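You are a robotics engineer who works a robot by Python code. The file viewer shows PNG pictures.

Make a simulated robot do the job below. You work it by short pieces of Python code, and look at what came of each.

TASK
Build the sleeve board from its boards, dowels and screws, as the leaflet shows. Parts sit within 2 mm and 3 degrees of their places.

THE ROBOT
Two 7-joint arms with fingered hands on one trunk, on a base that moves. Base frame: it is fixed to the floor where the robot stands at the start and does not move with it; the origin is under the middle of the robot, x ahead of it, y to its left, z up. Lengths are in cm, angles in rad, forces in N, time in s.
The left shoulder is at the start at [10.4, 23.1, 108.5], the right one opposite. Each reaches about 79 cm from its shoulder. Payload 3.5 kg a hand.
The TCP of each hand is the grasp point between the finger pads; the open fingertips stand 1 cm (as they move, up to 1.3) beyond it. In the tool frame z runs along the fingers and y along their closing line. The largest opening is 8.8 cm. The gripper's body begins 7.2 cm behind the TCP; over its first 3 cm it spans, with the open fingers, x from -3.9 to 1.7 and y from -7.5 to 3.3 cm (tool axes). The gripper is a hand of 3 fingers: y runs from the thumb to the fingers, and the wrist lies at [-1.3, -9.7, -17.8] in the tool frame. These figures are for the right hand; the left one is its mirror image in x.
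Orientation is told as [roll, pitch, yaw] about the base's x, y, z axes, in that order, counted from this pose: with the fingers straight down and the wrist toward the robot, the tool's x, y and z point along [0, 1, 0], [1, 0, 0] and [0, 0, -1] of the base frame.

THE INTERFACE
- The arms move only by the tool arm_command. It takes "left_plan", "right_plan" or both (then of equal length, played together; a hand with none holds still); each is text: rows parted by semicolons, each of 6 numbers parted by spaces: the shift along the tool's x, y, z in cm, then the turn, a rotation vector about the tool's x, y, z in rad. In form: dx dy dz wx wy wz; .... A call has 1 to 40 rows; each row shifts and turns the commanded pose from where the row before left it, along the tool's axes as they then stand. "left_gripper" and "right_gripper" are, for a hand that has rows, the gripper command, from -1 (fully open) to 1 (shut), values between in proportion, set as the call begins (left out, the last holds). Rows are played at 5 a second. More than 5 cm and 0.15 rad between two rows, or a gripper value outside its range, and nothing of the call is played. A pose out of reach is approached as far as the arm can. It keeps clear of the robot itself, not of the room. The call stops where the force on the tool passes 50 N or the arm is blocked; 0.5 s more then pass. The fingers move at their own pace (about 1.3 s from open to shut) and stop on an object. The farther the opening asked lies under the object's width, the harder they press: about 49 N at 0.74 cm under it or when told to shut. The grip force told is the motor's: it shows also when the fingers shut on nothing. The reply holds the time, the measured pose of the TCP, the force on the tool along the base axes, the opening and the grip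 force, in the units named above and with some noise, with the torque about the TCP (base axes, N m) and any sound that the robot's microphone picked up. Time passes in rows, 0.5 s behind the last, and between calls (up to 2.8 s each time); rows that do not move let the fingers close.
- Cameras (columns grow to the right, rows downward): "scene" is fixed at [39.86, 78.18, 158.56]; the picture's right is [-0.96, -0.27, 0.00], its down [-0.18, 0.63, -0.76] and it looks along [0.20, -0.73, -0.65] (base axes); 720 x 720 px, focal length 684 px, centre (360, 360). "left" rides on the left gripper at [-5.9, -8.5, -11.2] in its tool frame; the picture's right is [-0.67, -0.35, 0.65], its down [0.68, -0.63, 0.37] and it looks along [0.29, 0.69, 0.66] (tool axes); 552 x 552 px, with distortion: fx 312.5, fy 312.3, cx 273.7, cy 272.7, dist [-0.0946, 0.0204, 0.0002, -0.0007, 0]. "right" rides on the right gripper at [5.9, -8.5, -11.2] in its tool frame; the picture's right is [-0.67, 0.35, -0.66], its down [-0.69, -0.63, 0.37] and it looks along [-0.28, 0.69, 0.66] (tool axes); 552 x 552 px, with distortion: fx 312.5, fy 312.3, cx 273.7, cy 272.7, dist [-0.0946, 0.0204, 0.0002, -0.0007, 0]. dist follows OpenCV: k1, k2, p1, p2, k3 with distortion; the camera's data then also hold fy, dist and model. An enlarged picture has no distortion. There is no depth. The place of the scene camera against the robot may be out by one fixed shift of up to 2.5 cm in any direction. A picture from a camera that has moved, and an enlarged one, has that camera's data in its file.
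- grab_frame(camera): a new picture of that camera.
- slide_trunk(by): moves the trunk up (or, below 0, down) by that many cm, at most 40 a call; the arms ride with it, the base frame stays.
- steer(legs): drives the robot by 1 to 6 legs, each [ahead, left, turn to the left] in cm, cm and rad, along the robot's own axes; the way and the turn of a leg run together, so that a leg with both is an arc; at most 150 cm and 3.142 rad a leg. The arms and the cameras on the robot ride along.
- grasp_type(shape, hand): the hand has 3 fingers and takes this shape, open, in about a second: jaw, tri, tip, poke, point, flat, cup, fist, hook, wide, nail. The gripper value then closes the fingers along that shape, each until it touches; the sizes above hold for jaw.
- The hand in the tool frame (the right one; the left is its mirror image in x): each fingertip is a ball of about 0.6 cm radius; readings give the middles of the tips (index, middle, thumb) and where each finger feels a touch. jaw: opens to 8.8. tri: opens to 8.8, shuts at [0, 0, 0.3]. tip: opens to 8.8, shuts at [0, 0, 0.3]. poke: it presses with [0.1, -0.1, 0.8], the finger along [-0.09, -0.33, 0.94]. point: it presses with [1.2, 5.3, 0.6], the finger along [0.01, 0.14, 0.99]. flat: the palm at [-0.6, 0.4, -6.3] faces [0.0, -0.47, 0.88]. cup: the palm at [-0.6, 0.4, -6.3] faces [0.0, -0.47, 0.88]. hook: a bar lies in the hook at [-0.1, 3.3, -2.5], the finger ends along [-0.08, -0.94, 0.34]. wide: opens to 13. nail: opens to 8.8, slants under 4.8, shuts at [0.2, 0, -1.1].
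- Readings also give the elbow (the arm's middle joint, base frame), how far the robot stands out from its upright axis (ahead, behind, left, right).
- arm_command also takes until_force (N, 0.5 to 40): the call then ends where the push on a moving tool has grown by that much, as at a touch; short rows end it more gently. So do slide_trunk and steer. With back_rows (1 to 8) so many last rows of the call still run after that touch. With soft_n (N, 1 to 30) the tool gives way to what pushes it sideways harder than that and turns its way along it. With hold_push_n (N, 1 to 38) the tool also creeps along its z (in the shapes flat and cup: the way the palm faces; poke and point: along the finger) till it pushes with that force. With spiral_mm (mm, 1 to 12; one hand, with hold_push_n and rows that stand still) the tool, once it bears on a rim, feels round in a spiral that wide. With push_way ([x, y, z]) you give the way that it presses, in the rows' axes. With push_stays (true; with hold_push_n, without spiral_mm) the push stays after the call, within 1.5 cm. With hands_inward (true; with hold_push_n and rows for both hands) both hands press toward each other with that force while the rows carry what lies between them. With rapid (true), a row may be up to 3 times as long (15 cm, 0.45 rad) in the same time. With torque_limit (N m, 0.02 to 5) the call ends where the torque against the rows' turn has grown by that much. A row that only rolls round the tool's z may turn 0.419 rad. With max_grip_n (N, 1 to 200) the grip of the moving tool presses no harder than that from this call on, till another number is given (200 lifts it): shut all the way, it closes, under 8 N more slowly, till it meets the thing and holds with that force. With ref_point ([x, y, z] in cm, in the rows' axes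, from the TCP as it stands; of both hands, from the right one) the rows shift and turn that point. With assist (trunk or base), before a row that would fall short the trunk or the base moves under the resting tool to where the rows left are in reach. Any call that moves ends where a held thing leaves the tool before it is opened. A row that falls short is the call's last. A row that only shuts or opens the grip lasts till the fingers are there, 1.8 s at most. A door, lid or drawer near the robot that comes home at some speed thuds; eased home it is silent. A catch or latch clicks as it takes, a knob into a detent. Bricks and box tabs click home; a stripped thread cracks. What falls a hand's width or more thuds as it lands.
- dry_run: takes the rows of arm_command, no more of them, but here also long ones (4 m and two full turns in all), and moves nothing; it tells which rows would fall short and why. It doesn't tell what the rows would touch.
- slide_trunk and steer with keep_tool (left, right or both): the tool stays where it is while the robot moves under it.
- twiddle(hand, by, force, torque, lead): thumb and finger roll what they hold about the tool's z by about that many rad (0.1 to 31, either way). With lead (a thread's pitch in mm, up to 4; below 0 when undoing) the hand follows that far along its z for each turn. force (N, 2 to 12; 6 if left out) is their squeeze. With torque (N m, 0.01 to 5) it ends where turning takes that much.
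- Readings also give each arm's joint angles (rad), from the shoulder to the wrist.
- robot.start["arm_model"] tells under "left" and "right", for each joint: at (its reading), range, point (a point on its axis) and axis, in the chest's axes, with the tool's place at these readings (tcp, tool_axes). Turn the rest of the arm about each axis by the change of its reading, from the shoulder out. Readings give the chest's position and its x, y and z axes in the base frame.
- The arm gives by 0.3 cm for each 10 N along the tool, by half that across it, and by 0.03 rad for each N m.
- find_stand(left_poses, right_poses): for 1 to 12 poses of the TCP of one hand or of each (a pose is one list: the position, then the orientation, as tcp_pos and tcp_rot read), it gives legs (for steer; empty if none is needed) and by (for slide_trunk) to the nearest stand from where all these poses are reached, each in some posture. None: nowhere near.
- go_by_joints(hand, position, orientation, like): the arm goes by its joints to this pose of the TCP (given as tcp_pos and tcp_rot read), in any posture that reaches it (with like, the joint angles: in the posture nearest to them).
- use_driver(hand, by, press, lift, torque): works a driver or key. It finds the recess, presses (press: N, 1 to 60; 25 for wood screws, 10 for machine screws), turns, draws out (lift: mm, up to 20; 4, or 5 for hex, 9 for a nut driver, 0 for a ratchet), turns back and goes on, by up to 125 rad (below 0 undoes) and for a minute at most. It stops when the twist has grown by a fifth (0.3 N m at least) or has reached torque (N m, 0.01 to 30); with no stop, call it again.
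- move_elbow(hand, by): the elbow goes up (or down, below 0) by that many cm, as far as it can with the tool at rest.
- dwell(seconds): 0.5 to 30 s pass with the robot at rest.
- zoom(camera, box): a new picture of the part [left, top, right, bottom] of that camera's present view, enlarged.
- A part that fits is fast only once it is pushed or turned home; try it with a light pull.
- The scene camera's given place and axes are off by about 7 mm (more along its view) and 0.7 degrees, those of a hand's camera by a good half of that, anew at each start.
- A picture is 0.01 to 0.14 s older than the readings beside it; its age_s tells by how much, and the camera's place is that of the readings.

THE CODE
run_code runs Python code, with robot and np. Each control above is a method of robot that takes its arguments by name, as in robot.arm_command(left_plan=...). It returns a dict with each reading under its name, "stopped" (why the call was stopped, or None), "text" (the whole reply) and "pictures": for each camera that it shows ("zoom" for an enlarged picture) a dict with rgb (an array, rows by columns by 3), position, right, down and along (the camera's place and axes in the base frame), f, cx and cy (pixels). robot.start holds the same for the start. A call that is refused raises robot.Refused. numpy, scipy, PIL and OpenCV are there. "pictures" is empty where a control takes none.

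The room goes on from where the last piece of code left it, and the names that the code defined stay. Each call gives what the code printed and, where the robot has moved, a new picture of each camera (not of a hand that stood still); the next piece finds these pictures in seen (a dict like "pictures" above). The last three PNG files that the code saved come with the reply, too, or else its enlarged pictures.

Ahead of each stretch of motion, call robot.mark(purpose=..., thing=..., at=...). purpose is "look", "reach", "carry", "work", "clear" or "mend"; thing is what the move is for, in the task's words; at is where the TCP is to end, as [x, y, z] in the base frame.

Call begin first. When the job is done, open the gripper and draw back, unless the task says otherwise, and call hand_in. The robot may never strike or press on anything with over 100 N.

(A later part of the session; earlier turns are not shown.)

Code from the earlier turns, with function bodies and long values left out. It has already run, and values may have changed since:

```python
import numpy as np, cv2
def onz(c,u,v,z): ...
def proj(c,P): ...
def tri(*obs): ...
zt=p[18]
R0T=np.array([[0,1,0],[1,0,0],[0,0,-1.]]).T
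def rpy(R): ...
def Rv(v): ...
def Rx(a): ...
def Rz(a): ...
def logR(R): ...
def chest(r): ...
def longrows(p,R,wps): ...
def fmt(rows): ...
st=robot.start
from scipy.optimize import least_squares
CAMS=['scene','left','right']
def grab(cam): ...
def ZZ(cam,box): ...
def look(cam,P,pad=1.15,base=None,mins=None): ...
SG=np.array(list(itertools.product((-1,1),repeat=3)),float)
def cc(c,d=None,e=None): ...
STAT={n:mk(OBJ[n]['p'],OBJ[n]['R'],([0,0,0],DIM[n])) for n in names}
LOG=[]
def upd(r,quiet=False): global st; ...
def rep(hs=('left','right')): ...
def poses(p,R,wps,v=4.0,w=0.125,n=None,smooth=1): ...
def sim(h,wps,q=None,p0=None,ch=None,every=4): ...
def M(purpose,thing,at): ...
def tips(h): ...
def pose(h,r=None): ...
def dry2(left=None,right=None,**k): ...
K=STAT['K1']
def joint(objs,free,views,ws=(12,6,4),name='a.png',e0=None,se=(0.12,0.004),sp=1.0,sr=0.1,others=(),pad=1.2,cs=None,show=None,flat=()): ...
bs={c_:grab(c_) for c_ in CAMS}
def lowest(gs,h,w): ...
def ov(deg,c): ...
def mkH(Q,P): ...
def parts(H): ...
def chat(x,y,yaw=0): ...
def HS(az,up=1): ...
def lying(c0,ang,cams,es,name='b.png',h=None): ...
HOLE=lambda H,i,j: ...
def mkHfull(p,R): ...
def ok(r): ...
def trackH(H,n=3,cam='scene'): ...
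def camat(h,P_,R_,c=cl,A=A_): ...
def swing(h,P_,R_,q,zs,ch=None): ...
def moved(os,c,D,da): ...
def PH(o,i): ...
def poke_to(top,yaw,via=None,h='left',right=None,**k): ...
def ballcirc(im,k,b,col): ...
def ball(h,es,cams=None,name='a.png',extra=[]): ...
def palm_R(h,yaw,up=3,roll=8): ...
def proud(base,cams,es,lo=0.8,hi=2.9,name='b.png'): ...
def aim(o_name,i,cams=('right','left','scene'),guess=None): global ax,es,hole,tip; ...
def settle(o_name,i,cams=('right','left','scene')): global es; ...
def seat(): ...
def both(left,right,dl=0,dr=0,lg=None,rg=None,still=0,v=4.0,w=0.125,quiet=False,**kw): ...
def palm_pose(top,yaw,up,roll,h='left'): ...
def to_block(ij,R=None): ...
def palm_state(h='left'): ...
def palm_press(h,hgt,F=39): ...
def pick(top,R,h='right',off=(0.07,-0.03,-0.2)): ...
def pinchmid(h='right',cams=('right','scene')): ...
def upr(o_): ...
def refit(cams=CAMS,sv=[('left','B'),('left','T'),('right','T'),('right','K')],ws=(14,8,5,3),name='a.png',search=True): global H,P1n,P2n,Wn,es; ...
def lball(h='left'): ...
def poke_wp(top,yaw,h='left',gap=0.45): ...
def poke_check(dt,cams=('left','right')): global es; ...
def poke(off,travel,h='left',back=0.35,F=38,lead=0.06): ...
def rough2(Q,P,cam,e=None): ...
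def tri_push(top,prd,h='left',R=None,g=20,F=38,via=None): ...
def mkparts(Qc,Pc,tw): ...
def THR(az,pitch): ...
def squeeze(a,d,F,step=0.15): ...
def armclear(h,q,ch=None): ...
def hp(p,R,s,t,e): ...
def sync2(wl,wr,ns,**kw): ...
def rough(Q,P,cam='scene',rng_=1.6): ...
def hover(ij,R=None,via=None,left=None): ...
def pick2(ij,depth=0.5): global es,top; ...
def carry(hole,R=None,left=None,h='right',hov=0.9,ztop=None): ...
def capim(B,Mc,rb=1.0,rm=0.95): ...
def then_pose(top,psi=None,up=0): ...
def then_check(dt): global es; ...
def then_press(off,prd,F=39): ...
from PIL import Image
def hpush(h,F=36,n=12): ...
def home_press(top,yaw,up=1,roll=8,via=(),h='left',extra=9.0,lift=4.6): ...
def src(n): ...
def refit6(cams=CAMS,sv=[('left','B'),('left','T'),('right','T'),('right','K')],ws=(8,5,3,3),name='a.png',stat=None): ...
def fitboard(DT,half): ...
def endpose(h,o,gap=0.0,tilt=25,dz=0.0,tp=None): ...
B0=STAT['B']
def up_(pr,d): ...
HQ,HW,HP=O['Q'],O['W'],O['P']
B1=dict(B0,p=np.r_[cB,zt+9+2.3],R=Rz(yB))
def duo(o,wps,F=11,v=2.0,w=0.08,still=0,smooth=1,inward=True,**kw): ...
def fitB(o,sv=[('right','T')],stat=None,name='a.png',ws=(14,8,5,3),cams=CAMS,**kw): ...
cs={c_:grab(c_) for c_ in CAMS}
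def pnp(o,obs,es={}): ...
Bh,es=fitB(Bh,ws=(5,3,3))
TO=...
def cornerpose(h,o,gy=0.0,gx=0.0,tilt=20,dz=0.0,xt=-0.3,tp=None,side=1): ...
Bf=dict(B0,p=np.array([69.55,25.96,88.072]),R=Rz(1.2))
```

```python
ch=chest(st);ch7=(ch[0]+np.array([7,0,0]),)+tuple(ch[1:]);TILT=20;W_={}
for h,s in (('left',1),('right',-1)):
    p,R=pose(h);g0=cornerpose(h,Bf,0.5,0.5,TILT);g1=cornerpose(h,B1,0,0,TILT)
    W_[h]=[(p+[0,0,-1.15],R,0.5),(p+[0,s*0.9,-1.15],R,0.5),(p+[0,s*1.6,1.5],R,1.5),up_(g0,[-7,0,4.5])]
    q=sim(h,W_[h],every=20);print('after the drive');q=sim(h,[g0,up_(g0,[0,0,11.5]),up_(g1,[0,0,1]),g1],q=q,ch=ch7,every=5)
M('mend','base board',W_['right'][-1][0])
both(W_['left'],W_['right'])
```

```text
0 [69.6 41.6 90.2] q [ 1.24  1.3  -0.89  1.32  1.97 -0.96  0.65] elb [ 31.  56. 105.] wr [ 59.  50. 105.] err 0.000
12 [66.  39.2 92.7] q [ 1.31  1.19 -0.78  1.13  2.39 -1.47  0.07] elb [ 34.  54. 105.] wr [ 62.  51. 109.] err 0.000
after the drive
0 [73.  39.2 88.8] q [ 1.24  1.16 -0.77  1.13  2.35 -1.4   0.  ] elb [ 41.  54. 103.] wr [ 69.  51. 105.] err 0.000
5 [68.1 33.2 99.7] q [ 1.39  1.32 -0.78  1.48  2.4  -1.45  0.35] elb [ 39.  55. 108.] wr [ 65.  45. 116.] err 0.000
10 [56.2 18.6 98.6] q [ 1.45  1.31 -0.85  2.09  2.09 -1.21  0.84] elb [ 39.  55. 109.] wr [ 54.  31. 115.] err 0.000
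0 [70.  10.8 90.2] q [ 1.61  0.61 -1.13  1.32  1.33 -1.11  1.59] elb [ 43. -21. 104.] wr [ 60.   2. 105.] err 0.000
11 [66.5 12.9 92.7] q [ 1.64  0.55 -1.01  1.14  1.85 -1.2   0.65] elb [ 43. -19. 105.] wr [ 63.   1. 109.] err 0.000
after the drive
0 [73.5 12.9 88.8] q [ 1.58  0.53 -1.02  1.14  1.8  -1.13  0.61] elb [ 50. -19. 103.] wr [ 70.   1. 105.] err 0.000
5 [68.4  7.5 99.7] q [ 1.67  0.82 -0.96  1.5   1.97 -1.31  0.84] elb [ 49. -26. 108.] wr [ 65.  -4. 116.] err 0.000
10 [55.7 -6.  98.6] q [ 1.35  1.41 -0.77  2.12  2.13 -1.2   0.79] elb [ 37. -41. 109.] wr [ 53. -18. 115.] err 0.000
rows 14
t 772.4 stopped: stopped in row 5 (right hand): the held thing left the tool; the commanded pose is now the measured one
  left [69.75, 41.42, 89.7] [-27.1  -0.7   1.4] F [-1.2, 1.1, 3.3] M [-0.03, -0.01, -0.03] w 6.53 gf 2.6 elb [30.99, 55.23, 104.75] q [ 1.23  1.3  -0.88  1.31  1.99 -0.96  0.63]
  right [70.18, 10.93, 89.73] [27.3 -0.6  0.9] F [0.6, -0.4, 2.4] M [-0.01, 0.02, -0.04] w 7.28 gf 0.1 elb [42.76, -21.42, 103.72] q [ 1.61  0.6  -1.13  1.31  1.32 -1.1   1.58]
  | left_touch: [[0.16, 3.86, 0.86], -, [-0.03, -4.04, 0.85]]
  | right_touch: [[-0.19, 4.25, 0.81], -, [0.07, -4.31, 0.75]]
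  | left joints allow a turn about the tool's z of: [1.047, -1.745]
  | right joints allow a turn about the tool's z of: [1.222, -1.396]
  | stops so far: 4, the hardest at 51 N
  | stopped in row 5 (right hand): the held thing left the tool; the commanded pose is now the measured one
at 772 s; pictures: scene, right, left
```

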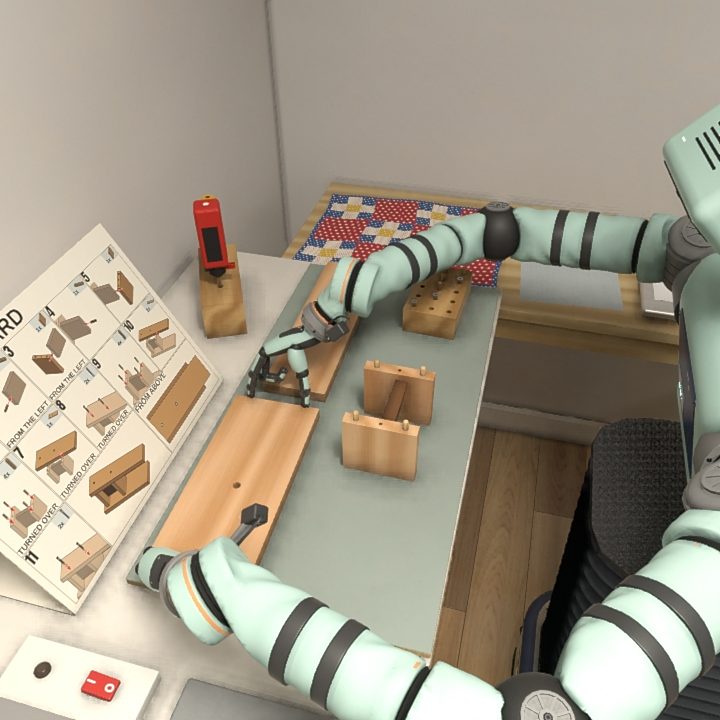

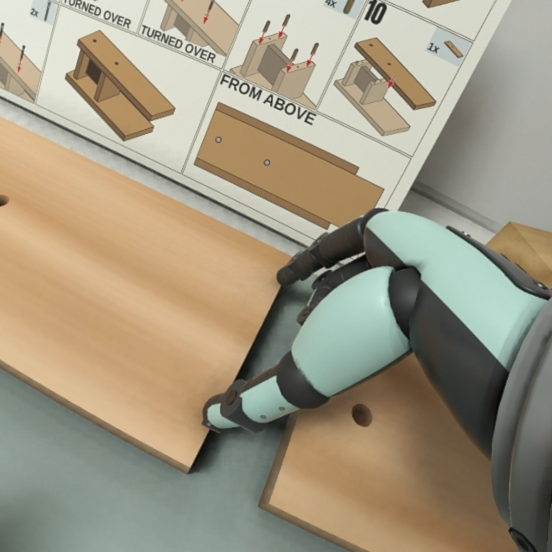

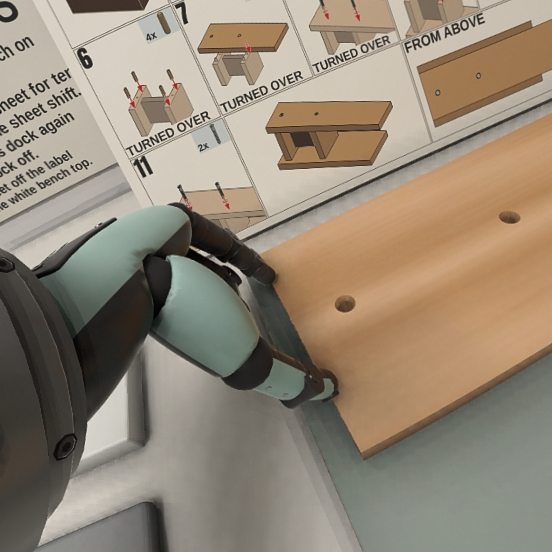

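```python
W_={}
for h,s in (('left',1),('right',-1)):
    p,R=pose(h);g0=cornerpose(h,Bf,0.5,0.5,TILT);W_[h]=[(p+[0,s*0.3,2.0],R,1.2),up_(g0,[-7,0,4.5])]
M('mend','base board',W_['right'][-1][0]);both(W_['left'],W_['right'],lg=-1,rg=-1,quiet=True)
M('reach','base board',W_['right'][-1][0]+[7,0,0]);r=upd(robot.steer(legs=[[7,0,0]]),True);rep();print(st['robot x, y, heading'],st['left_fingertips'],st['right_fingertips'])
bs['scene']=grab('scene')
O,es=joint({'B':Bf,'T':STAT['T']},['B'],[(c_,'B') for c_ in CAMS]+[('right','T')],ws=(10,6,4,3),se=(0.09,0.002),flat=('B',));Bf=O['B']
```

```text
t 776.5 stopped: None
  left [73.03, 39.21, 92.84] [-20.1  -0.5 -35.4] F [0.2, 0.1, 0.3] M [0.0, -0.01, -0.01] w 8.39 gf 0.0 elb [40.25, 53.2, 104.9] q [ 1.31  1.19 -0.75  1.14  2.39 -1.49  0.09]
  right [73.41, 12.96, 92.79] [20.  -0.6 37.9] F [-0.4, 0.4, -0.8] M [-0.02, -0.02, -0.03] w 7.93 gf 0.1 elb [49.9, -19.45, 104.67] q [ 1.64  0.54 -0.98  1.16  1.83 -1.22  0.68]
  | stops so far: 4, the hardest at 51 N
[9.48, 7.45, -0.007] [[-0.07, 4.55, 0.29], [0.75, -0.36, -3.97], [0.04, -4.99, 0.09]] [[-0.05, 4.84, 0.1], [-0.76, -0.33, -3.88], [0.0, -4.96, 0.07]]
B [69.919 26.107 88.072] d [ 0.369  0.147 -0.   ] drot [-0.    0.    0.11] sd [0.011 0.018 1.   ] [5.73 5.73 0.05]
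 e left [ 0.017  0.01  -0.032] [-0.5 -0.  -0.7]
 e right [-0.037  0.023 -0.046] [-0.9  0.  -0.3]
  [('s:B', 4, 0.1), ('l:B', 5, 0.08), ('r:B', 5, 0.14), ('r:T', 3, 0.23)]
at 780 s; pictures: scene, right, left, a.png
```

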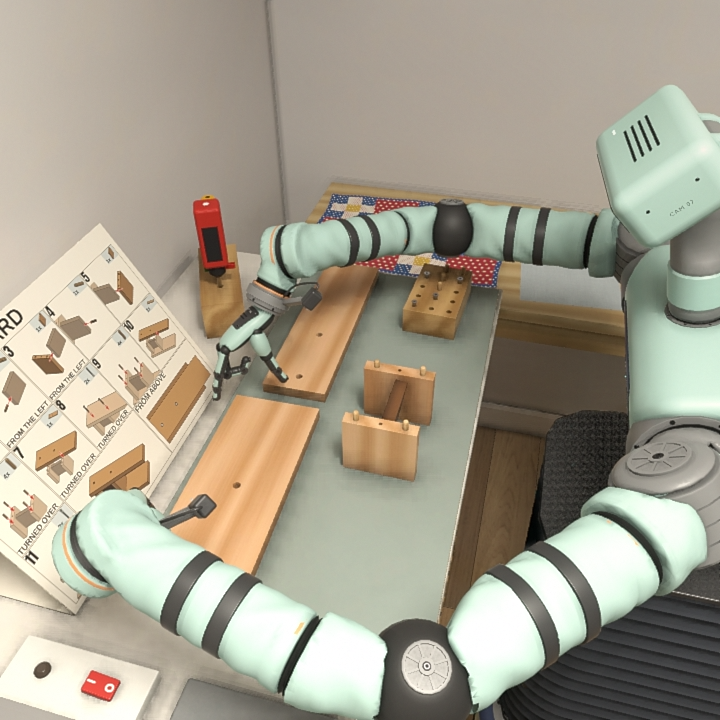

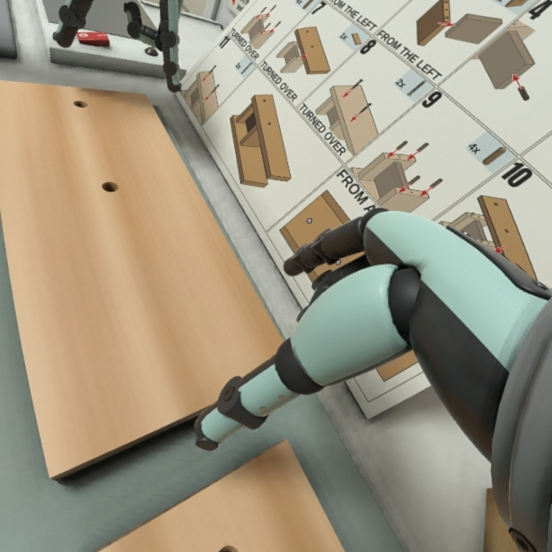

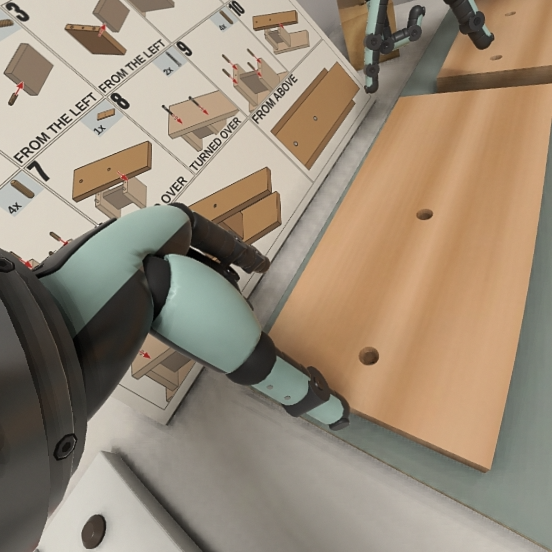

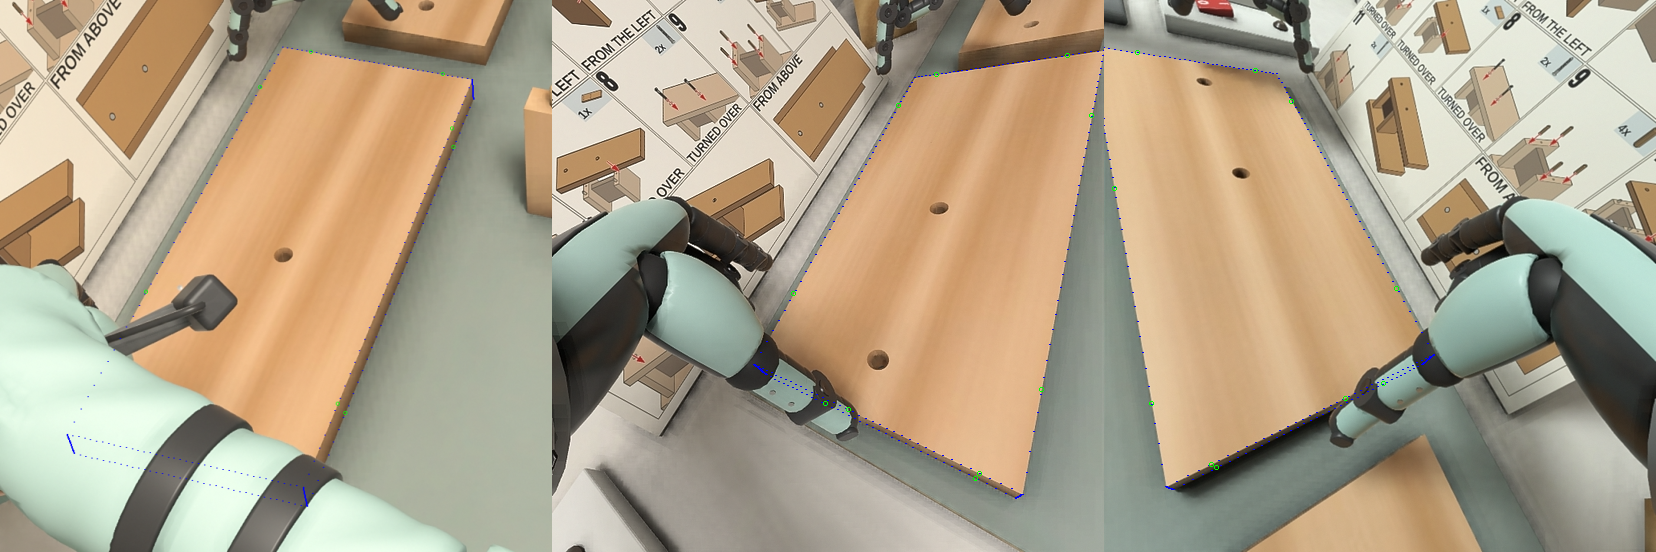

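```python
pr,Rr=pose('right');T_=tips('right')
pts=np.r_[T_[[0,2]],[pr-Rr[:,2]*5],T_[[0,2]]-[0,0,1]]
c1=look('scene',pts,1.3);c2=look('right',np.r_[[T_[2]+s*1.5 for s in SG],[T_[2]-Rr[:,2]*4+Rr[:,1]*2]],1.2);c3=look('left',pts,1.2)
for c_ in (c1,c2,c3): print(proj(cc(c_),T_[[0,2]]).round().tolist())
Image.fromarray(np.hstack([c1['rgb'],np.pad(c2['rgb'],((0,168),(0,0),(0,0))),np.pad(c3['rgb'],((0,168),(0,0),(0,0)))])).save('a.png')
```

```text
[[163.0, 471.0], [557.0, 365.0]]
[[470.0, -203.0], [234.0, 262.0]]
[[55.0, 372.0], [493.0, 169.0]]
at 784 s; pictures: a.png
```

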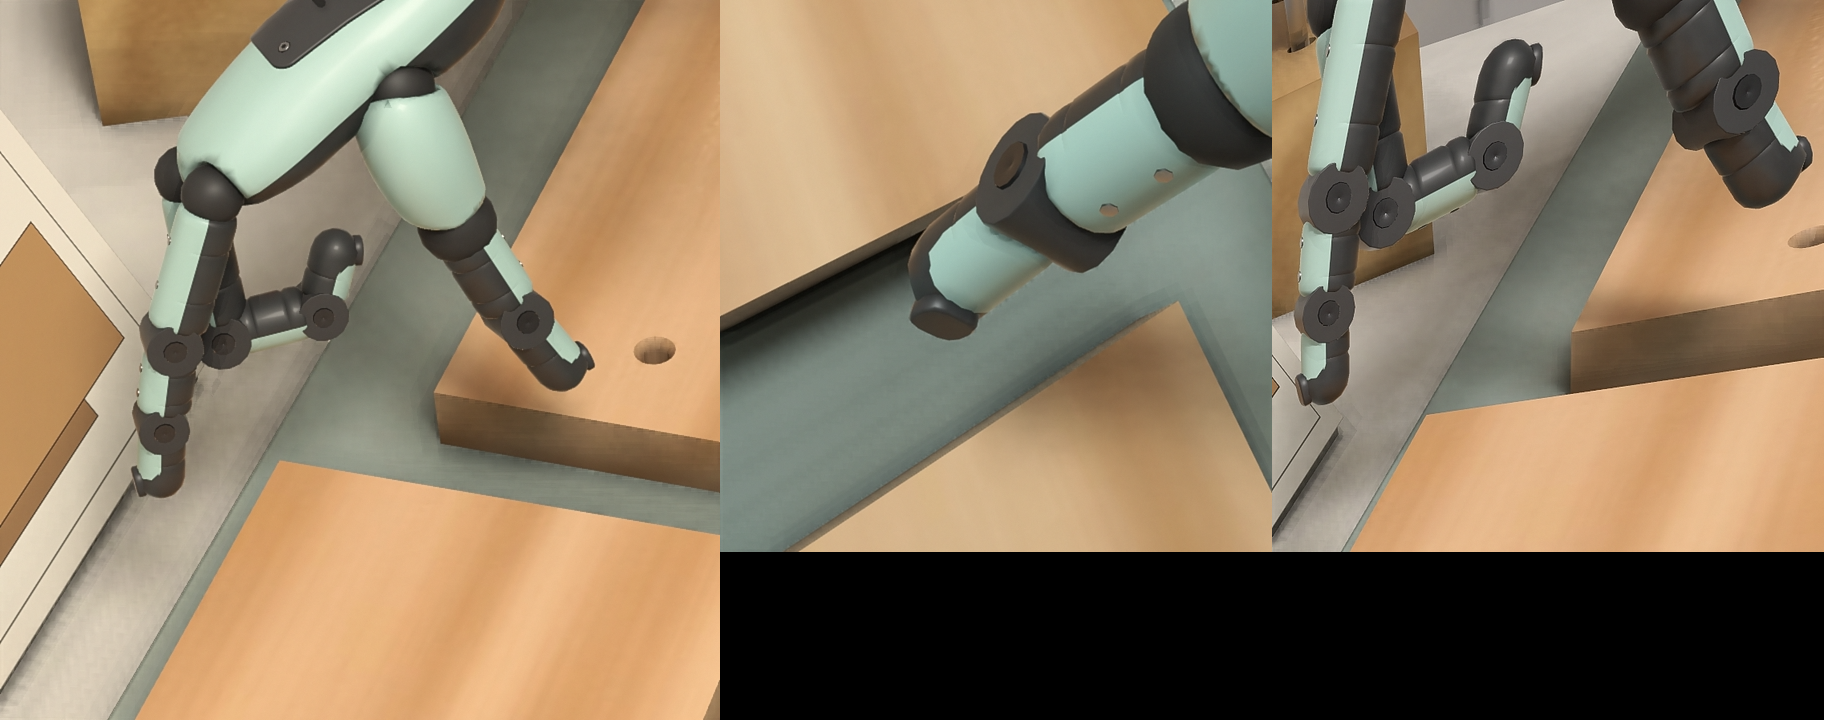

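```python
k1,k2,k3=cc(c1),cc(c2,None,es['right']),cc(c3,None,es['left'])
def T3(*obs):
    p_,r_=tri(*obs);return p_,r_
# centres of joints (middle of the joint cylinder)
thIP,r1=tri((k1,514,325),(k2,1048-720,197),(k3,1725-1272,108));thMP,r2=tri((k1,458,228),(k2,1222-720,88))
ixD,r3=tri((k1,165,425),(k3,1325-1272,315));ixP,r4=tri((k1,175,342),(k3,1333-1272,199))
print(r1,r2,r3,r4)
for n_,a_,b_ in (('thumb distal',T_[2],thIP),('thumb prox',thIP,thMP),('index distal',T_[0],ixD),('index mid',ixD,ixP)):
    d=b_-a_;print(n_,'len %.2f'%np.linalg.norm(d),'board',(Bf['R'].T@d/np.linalg.norm(d)).round(2),'tool',(Rr.T@d/np.linalg.norm(d)).round(2))
```

```text
[0.115, 0.052, 0.091] [0.018, 0.018] [0.028, 0.028] [0.035, 0.035]
thumb distal len 1.60 board [0.57 0.05 0.82] tool [-0.    0.49 -0.87]
thumb prox len 2.92 board [ 0.44 -0.04  0.89] tool [ 0.03  0.34 -0.94]
index distal len 1.17 board [ 0.01 -0.4   0.92] tool [ 0.   -0.22 -0.97]
index mid len 2.21 board [-0.12 -0.32  0.94] tool [ 0.15 -0.28 -0.95]
at 784 s; pictures: none, as the robot has not moved
```

```python
TILT=23;Bf=dict(Bf,p=np.r_[Bf['p'][:2],88.072])
G={h:cornerpose(h,Bf,0.45,0.65,TILT,dz=-0.0) for h in ('left','right')}
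M('reach','base board',G['right'][0]);both([up_(G['left'],[0,0,2.2])+(1.5,),G['left']+(0.8,)],[up_(G['right'],[0,0,2.2])+(1.5,),G['right']+(0.8,)],quiet=True)
def tb(o):
    for h in ('left','right'): print(' ',h,((tips(h)[[0,2]]-o['p'])@o['R']).round(2).tolist(),'F',st[h+'_contact_force'],'M',st[h+'_ft_torque'],'gf',st[h+'_gripper_force'],LOG[-1].get(h+'_touch'))
tb(Bf)
if max(np.linalg.norm(st[h+'_contact_force']) for h in G)<2.5:
    G2={h:cornerpose(h,Bf,-0.75,-0.65,TILT) for h in G};M('work','base board',G2['right'][0])
    sync2([G2['left']],[G2['right']],[10],until_force=14);tb(Bf)
```

```text
left [[7.42, 10.19, -0.08], [-0.24, 15.87, -0.05]] F [0.0, 0.7, -1.1] M [0.01, -0.01, -0.01] gf 0.0 None
  right [[7.87, -10.5, -0.07], [-0.16, -16.12, -0.09]] F [-0.1, -0.5, -0.9] M [-0.01, -0.02, 0.01] gf 0.1 None
t 789.5 stopped: None
  left [72.9, 37.6, 88.3] [-23.3  -0.4 -45.1] F [0.2, 6.9, -0.7] M [-0.08, 0.02, -0.07] w 8.81 gf 0.1 elb [42.44, 50.57, 102.57] q [ 1.29  1.06 -0.74  0.96  2.48 -1.64 -0.08]
  right [73.25, 14.78, 88.21] [23.  -0.6 48. ] F [2.1, -5.7, -0.6] M [0.01, 0.03, 0.08] w 7.98 gf 0.1 elb [49.76, -15.97, 101.81] q [ 1.58  0.4  -0.9   0.93  1.95 -1.26  0.34]
  | left_touch: [[-0.3, 4.42, -0.37], -, [-0.22, -4.8, -0.6]]
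  | right_touch: [[0.26, 4.62, 0.09], -, [0.23, -4.84, -0.46]]
  | left joints allow a turn about the tool's z of: [0.349, -2.618]
  | right joints allow a turn about the tool's z of: [1.396, -0.349]
  | stops so far: 4, the hardest at 51 N
  left [[6.6, 7.68, 0.12], [-0.44, 15.3, 0.13]] F [0.2, 6.9, -0.7] M [-0.08, 0.02, -0.07] gf 0.1 [[-0.3, 4.42, -0.37], None, [-0.22, -4.8, -0.6]]
  right [[6.45, -7.76, 0.09], [-0.5, -15.4, 0.02]] F [2.1, -5.7, -0.6] M [0.01, 0.03, 0.08] gf 0.1 [[0.26, 4.62, 0.09], None, [0.23, -4.84, -0.46]]
at 790 s; pictures: scene, right, left
```

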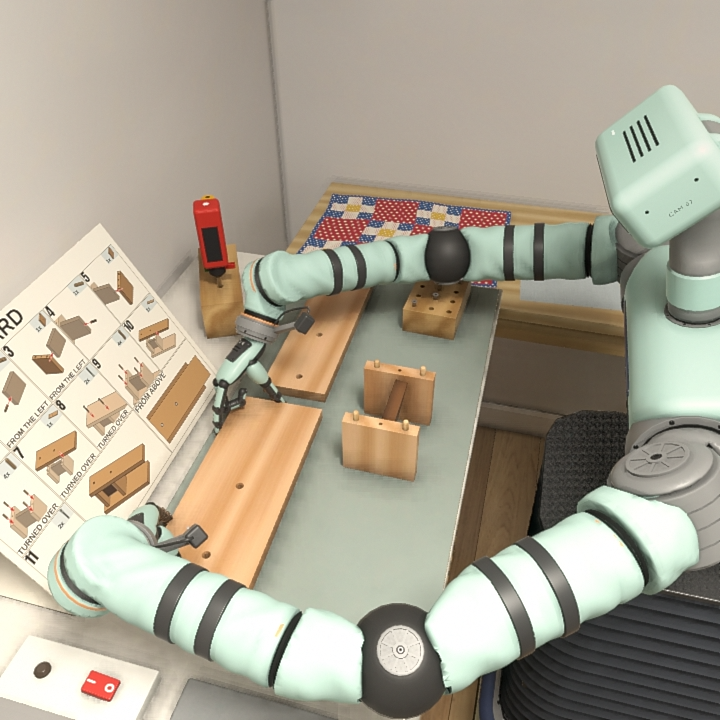

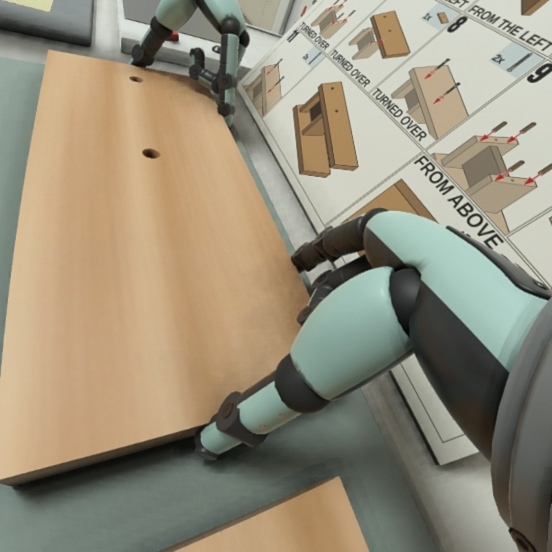

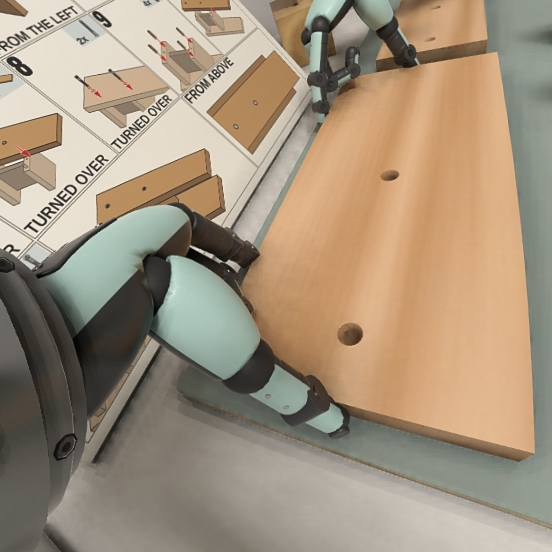

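```python
squeeze(Bf['R'][:,1],0.55,8,0.11)
O,es=joint({'B':Bf,'T':STAT['T']},['B'],[(c_,'B') for c_ in CAMS]+[('left','T')],ws=(14,8,5,3),se=(0.09,0.002));Bh=O['B'];tb(Bh);print(st['left_fingertips'],st['right_fingertips'])
```

```text
t 793.5 stopped: None
  left [72.83, 37.51, 88.32] [-23.3  -0.2 -45.9] F [-0.1, 19.4, 1.7] M [-0.06, 0.03, -0.54] w 8.81 gf 0.2 elb [42.56, 50.62, 102.25] q [ 1.29  1.05 -0.74  0.96  2.48 -1.65 -0.09]
  right [73.27, 14.91, 88.24] [22.8 -0.3 48.4] F [1.8, -20.1, 0.8] M [0.06, 0.01, 0.43] w 7.41 gf 0.0 elb [49.53, -15.47, 101.59] q [ 1.58  0.39 -0.9   0.91  1.96 -1.27  0.32]
  | left_touch: [[-0.47, 4.45, -0.32], -, [0.02, -4.86, -0.72]]
  | right_touch: [[0.33, 3.88, 0.38], -, [0.13, -4.82, -0.43]]
  | left joints allow a turn about the tool's z of: [0.349, -2.618]
  | right joints allow a turn about the tool's z of: [1.396, -0.349]
  | stops so far: 4, the hardest at 51 N
thumb distance 29.67884722000315
B [69.68  26.186 88.108] d [-0.239  0.079  0.036] drot [-0.01 -0.17 -1.22] sd [0.029 0.036 0.052] [0.15 0.22 0.09]
 e left [-0.053 -0.062  0.064] [ 0.1 -0.6 -1. ]
 e right [-0.109  0.043 -0.024] [-0.5 -0.4  0.9]
  [('s:B', 3, 0.39), ('l:B', 4, 0.14), ('r:B', 4, 0.31), ('l:T', 5, 0.1)]
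  left [[6.56, 7.6, 0.07], [-0.34, 15.48, 0.23]] F [-0.1, 19.4, 1.7] M [-0.06, 0.03, -0.54] gf 0.2 [[-0.47, 4.45, -0.32], None, [0.02, -4.86, -0.72]]
  right [[6.23, -8.13, -0.18], [0.2, -15.4, 0.06]] F [1.8, -20.1, 0.8] M [0.06, 0.01, 0.43] gf 0.0 [[0.33, 3.88, 0.38], None, [0.13, -4.82, -0.43]]
[[-0.08, 5.03, 0.19], [0.75, -0.36, -3.97], [0.32, -5.43, -0.18]] [[-0.02, 4.12, 0.33], [-0.76, -0.33, -3.88], [-0.21, -5.32, -0.05]]
at 797 s; pictures: scene, right, a.png
```

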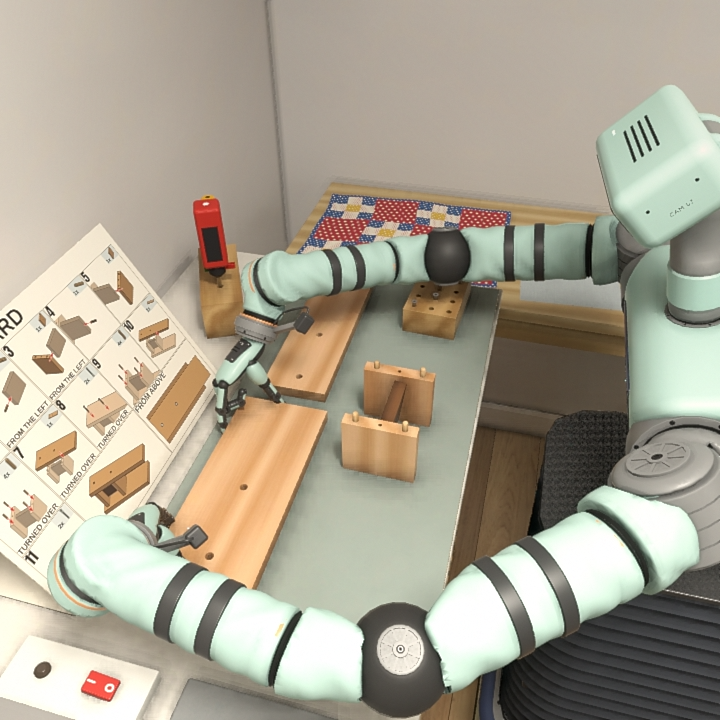

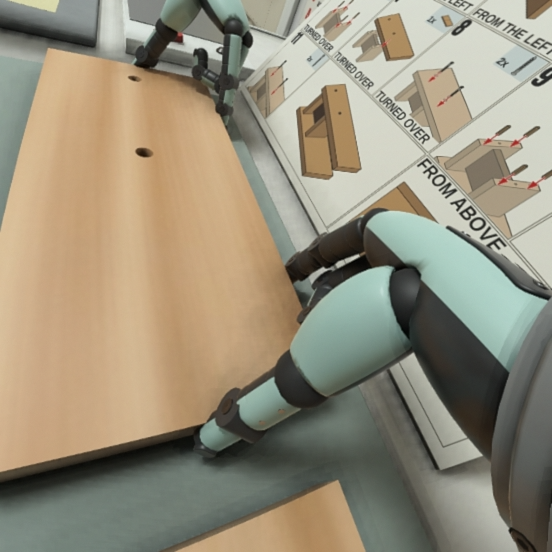

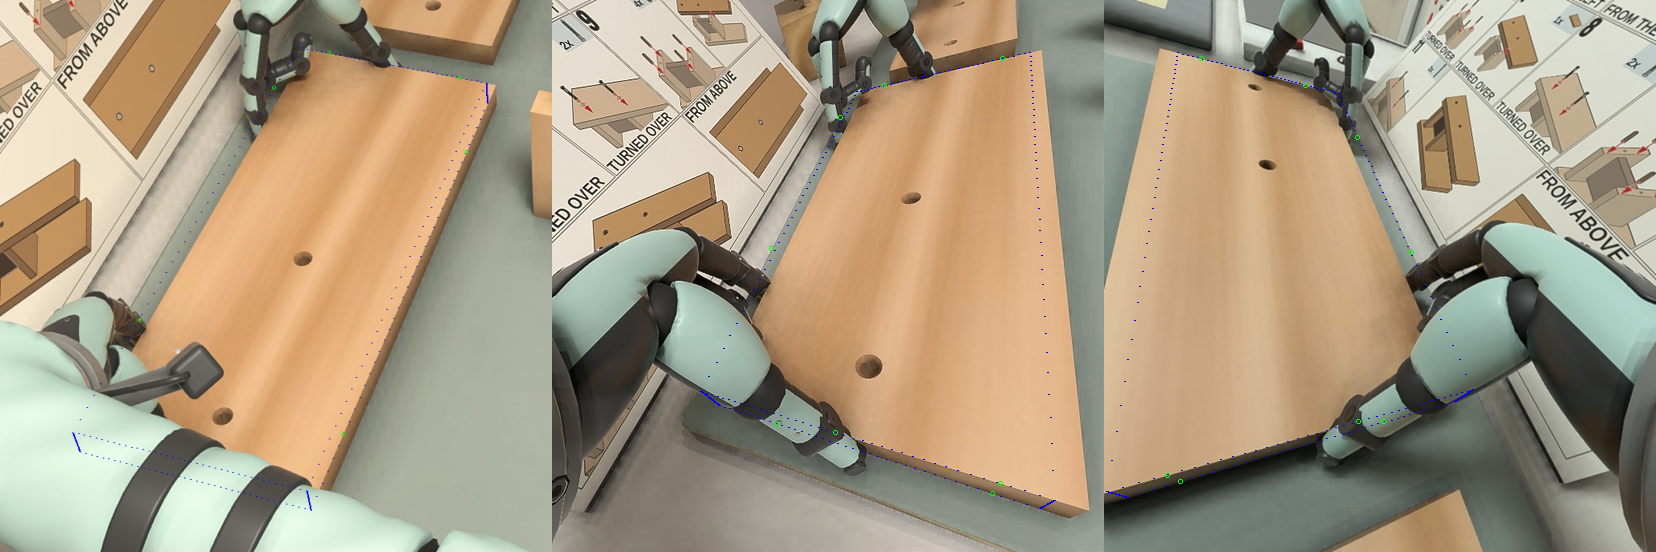

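```python
import cv2
from scipy.ndimage import gaussian_filter,map_coordinates
def holes_init(o,cams=CAMS,rng=1.6):
    """shift and turn the board in its plane so that its two screw holes fall on dark spots"""
    half=o['boxes'][0][1][1];cs={c_:grab(c_) for c_ in cams};G_={}
    for c_ in cams:
        g=cs[c_]['rgb'].astype(float).sum(2);s=1.2 if c_=='scene' else 2.5;G_[c_]=(gaussian_filter(g,s*3)-gaussian_filter(g,s))/gaussian_filter(g,s*3)
    out=[]
    for yl in (half-2.9,half-13.7):
        g=np.arange(-rng,rng+.01,0.05);L=np.stack(np.meshgrid(g,g+yl,[0.9],indexing='ij'),-1).reshape(-1,3);X=o['p']+L@o['R'].T;sc=0
        for c_ in cams:
            u=proj(cc(cs[c_]),X);sc=sc+np.clip(map_coordinates(G_[c_],[u[:,1],u[:,0]],order=1),0,0.25)
        out.append(L[sc.argmax()]-[0,yl,0.9])
    th=np.degrees(np.arctan2(out[1][0]-out[0][0],10.8));R=o['R']@Rz(th);m=o['p']+o['R']@(np.array([0,half-8.3,0])+(out[0]+out[1])/2)
    print('holes off',np.round(out,2).tolist());return dict(o,p=m-R@np.array([0,half-8.3,0]),R=R)
Bh,es=fitB(holes_init(Bh),sv=[('left','T')],ws=(7,4,3,3));tb(Bh)
```

```text
holes off [[-1.15, -0.15, 0.0], [-1.1, 0.0, 0.0]]
B [68.901 26.12  88.007] d [ 0.314  0.011 -0.098] drot [-0.07  0.13 -0.06] sd [0.017 0.035 0.035] [0.1  0.2  0.06]
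 e left [-0.005 -0.043  0.047] [-1.3 -2.1 -2.4]
 e right [0.072 0.034 0.113] [-0.4  1.1 -0.8]
  [('s:B', 4, 0.17), ('l:B', 5, 0.37), ('r:B', 5, 0.22), ('l:T', 5, 0.14)]
B [68.901 26.12  88.007] [-0.08 -0.05  0.29]
  left [[7.36, 7.64, 0.19], [0.49, 15.54, 0.35]] F [-0.1, 19.4, 1.7] M [-0.06, 0.03, -0.54] gf 0.2 [[-0.47, 4.45, -0.32], None, [0.02, -4.86, -0.72]]
  right [[6.98, -8.09, -0.07], [0.92, -15.34, 0.14]] F [1.8, -20.1, 0.8] M [0.06, 0.01, 0.43] gf 0.0 [[0.33, 3.88, 0.38], None, [0.13, -4.82, -0.43]]
at 803 s; pictures: a.png
```

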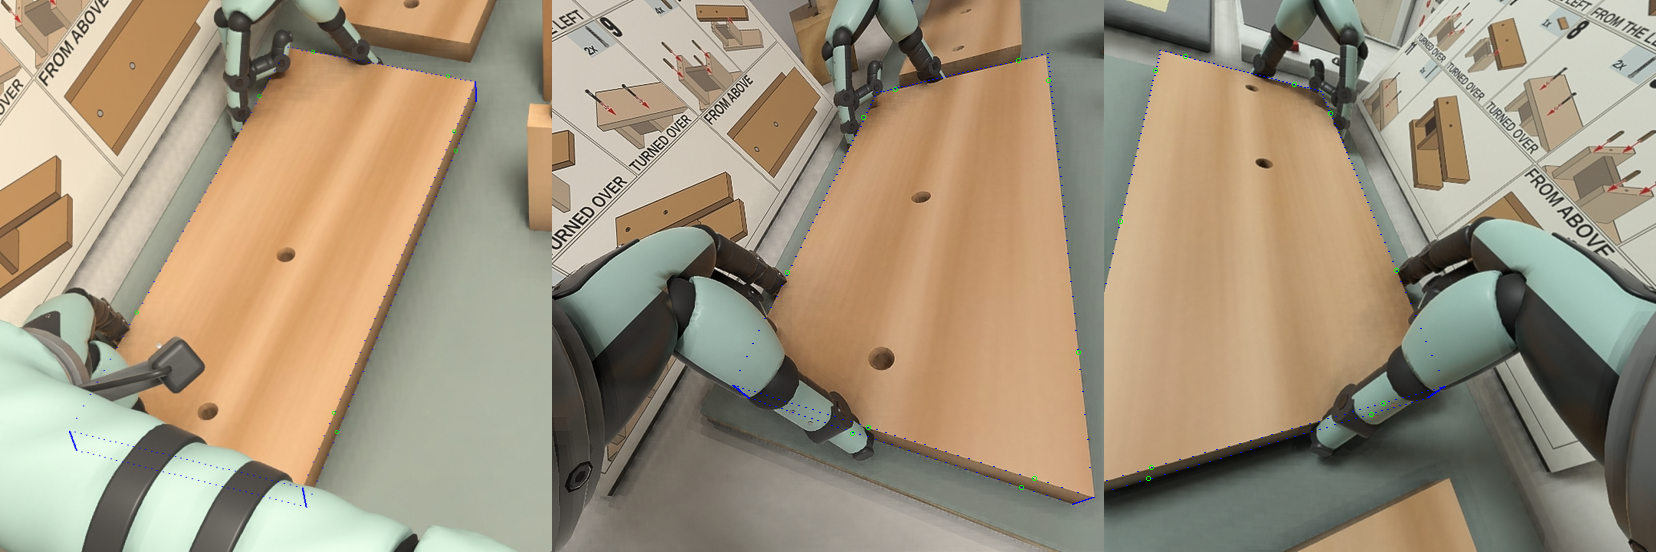

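```python
M('carry','base board',pose('right')[0]+[0,0,2])
Bh=duo(Bh,[(Bh['p']+[0,0,2.0],Bh['R'])],v=0.7,inward=False)
Bh,es=fitB(holes_init(Bh),sv=[('left','T')],ws=(10,6,4,3));tb(Bh)
```

```text
rows 5 t 805.2 None
  left [72.65, 37.64, 90.14] F [0.4, 23.3, -2.1] None w 8.09 [-0.01, 4.25, 0.31] [0.23, -5.2, 0.09] [[-0.29, 4.07, 0.37], None, [-0.07, -4.81, -0.39]]
  right [73.26, 14.7, 90.16] F [-0.3, -24.2, -2.8] None w 8.0 [0.03, 4.11, 0.46] [0.01, -5.06, 0.04] [[0.29, 3.82, 0.5], None, [0.23, -4.66, -0.39]]
[]
holes off [[-0.45, 0.0, 0.0], [-0.35, 0.25, 0.0]]
B [68.701 26.201 89.669] d [ 0.139 -0.042 -0.338] drot [ 0.14 -2.82  0.28] sd [0.018 0.053 0.042] [0.14 0.25 0.06]
 e left [0.078 0.004 0.025] [-1.8 -0.5 -0.9]
 e right [ 0.111  0.149 -0.072] [-1.6 -0.2 -2.8]
  [('s:B', 4, 0.17), ('l:B', 3, 0.71), ('r:B', 5, 0.65), ('l:T', 3, 0.06)]
B [68.701 26.201 89.669] [ 0.04 -2.86  1.1 ]
  left [[6.99, 8.18, -0.14], [0.74, 15.27, 0.23]] F [0.4, 23.3, -2.1] M [-0.18, -0.12, -0.38] gf 0.1 [[-0.29, 4.07, 0.37], None, [-0.07, -4.81, -0.39]]
  right [[6.94, -8.4, -0.22], [0.94, -15.32, 0.35]] F [-0.3, -24.2, -2.8] M [0.15, -0.09, 0.62] gf 0.0 [[0.29, 3.82, 0.5], None, [0.23, -4.66, -0.39]]
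at 809 s; pictures: scene, right, left, a.png
```

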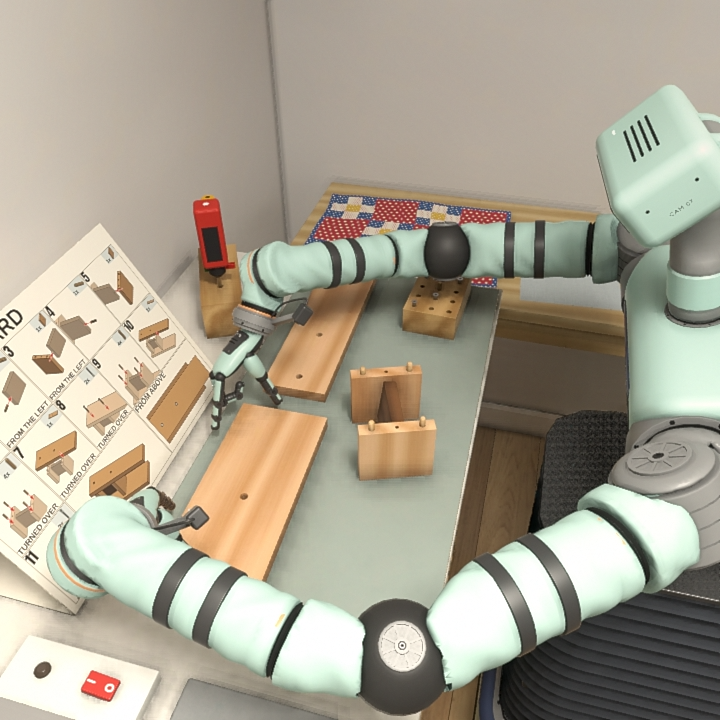

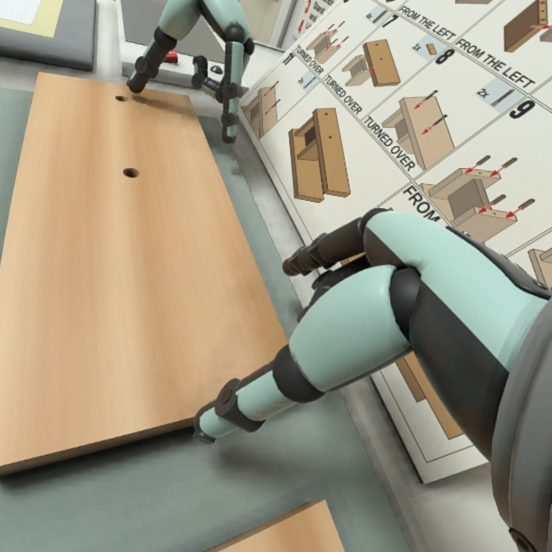

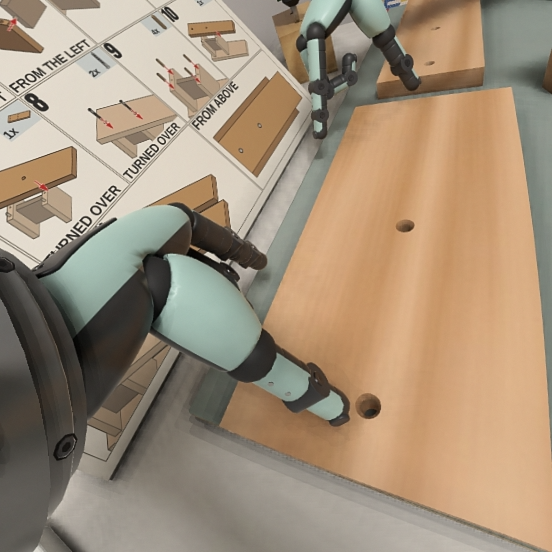

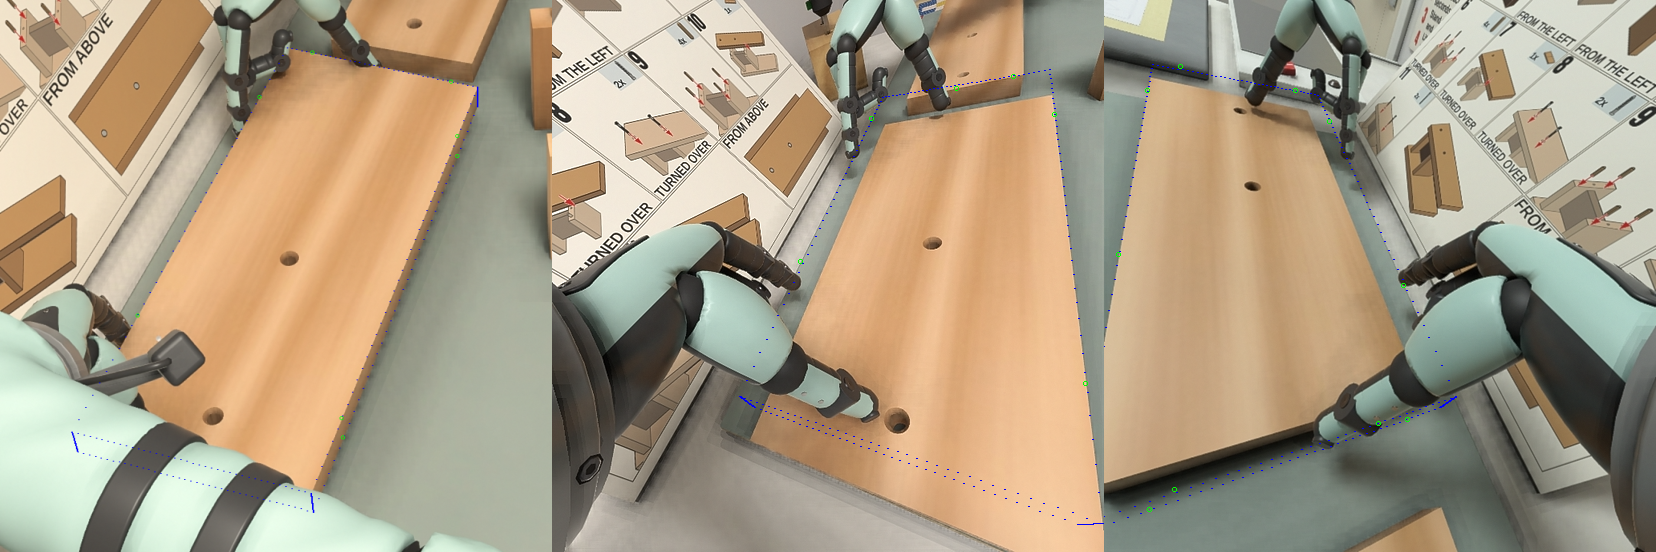

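```python
print([l for l in robot.dry_run(left_plan='0 0 0 0 0 0')['text'].split('\n')][:1])
bs['scene']=grab('scene');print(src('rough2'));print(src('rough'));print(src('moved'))
c=cc(bs['scene']);Qc=onz(c,397.5,426.5,zt+9);Pc=onz(c,386.5,370.5,zt+9);print(Qc,Pc)
Image.fromarray(ZZ('scene',[320,345,470,495])['rgb']).save('b.png')
```

```text
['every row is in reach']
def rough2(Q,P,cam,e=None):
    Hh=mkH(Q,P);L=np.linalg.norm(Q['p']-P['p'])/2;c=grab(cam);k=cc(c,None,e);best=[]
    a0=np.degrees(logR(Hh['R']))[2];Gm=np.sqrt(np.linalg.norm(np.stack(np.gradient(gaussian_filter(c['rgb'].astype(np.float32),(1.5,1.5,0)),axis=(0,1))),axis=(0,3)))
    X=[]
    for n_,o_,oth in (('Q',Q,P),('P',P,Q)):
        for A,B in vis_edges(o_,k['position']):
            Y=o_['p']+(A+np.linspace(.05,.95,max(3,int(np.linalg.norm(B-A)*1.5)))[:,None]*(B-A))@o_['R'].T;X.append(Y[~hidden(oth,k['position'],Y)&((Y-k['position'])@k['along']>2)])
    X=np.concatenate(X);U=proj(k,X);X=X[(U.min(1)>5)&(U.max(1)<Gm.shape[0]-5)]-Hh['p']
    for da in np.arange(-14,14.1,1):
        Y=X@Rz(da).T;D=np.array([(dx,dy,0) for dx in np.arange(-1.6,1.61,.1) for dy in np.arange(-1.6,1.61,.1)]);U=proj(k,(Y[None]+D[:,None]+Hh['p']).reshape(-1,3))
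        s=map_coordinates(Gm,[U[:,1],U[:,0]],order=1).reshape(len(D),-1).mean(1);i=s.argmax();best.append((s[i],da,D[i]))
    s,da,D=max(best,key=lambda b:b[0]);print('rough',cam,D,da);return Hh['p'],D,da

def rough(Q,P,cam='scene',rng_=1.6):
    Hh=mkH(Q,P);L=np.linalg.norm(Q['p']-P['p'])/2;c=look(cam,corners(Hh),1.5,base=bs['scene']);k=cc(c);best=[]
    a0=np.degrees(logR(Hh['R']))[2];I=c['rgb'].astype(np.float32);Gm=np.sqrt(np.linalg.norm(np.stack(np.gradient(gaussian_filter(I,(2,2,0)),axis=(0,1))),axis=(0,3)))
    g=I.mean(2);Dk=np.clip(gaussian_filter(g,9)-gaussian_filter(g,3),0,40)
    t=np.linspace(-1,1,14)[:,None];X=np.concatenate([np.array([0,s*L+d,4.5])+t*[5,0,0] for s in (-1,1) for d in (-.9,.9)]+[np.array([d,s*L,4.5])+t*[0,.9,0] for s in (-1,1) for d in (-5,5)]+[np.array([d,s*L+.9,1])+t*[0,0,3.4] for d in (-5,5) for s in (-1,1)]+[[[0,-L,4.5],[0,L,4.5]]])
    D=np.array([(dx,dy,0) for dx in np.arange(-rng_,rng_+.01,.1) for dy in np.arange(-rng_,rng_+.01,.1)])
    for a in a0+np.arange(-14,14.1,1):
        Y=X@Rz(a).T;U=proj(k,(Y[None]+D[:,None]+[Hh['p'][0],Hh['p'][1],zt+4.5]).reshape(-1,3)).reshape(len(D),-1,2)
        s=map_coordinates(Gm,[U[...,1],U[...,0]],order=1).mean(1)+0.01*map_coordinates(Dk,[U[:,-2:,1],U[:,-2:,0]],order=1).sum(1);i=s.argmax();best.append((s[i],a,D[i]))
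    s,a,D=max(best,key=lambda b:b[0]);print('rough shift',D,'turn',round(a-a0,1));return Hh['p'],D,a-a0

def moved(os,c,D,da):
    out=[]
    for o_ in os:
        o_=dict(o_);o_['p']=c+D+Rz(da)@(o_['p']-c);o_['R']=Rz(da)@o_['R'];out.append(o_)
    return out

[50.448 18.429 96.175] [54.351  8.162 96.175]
at 809 s; pictures: scene, b.png
```

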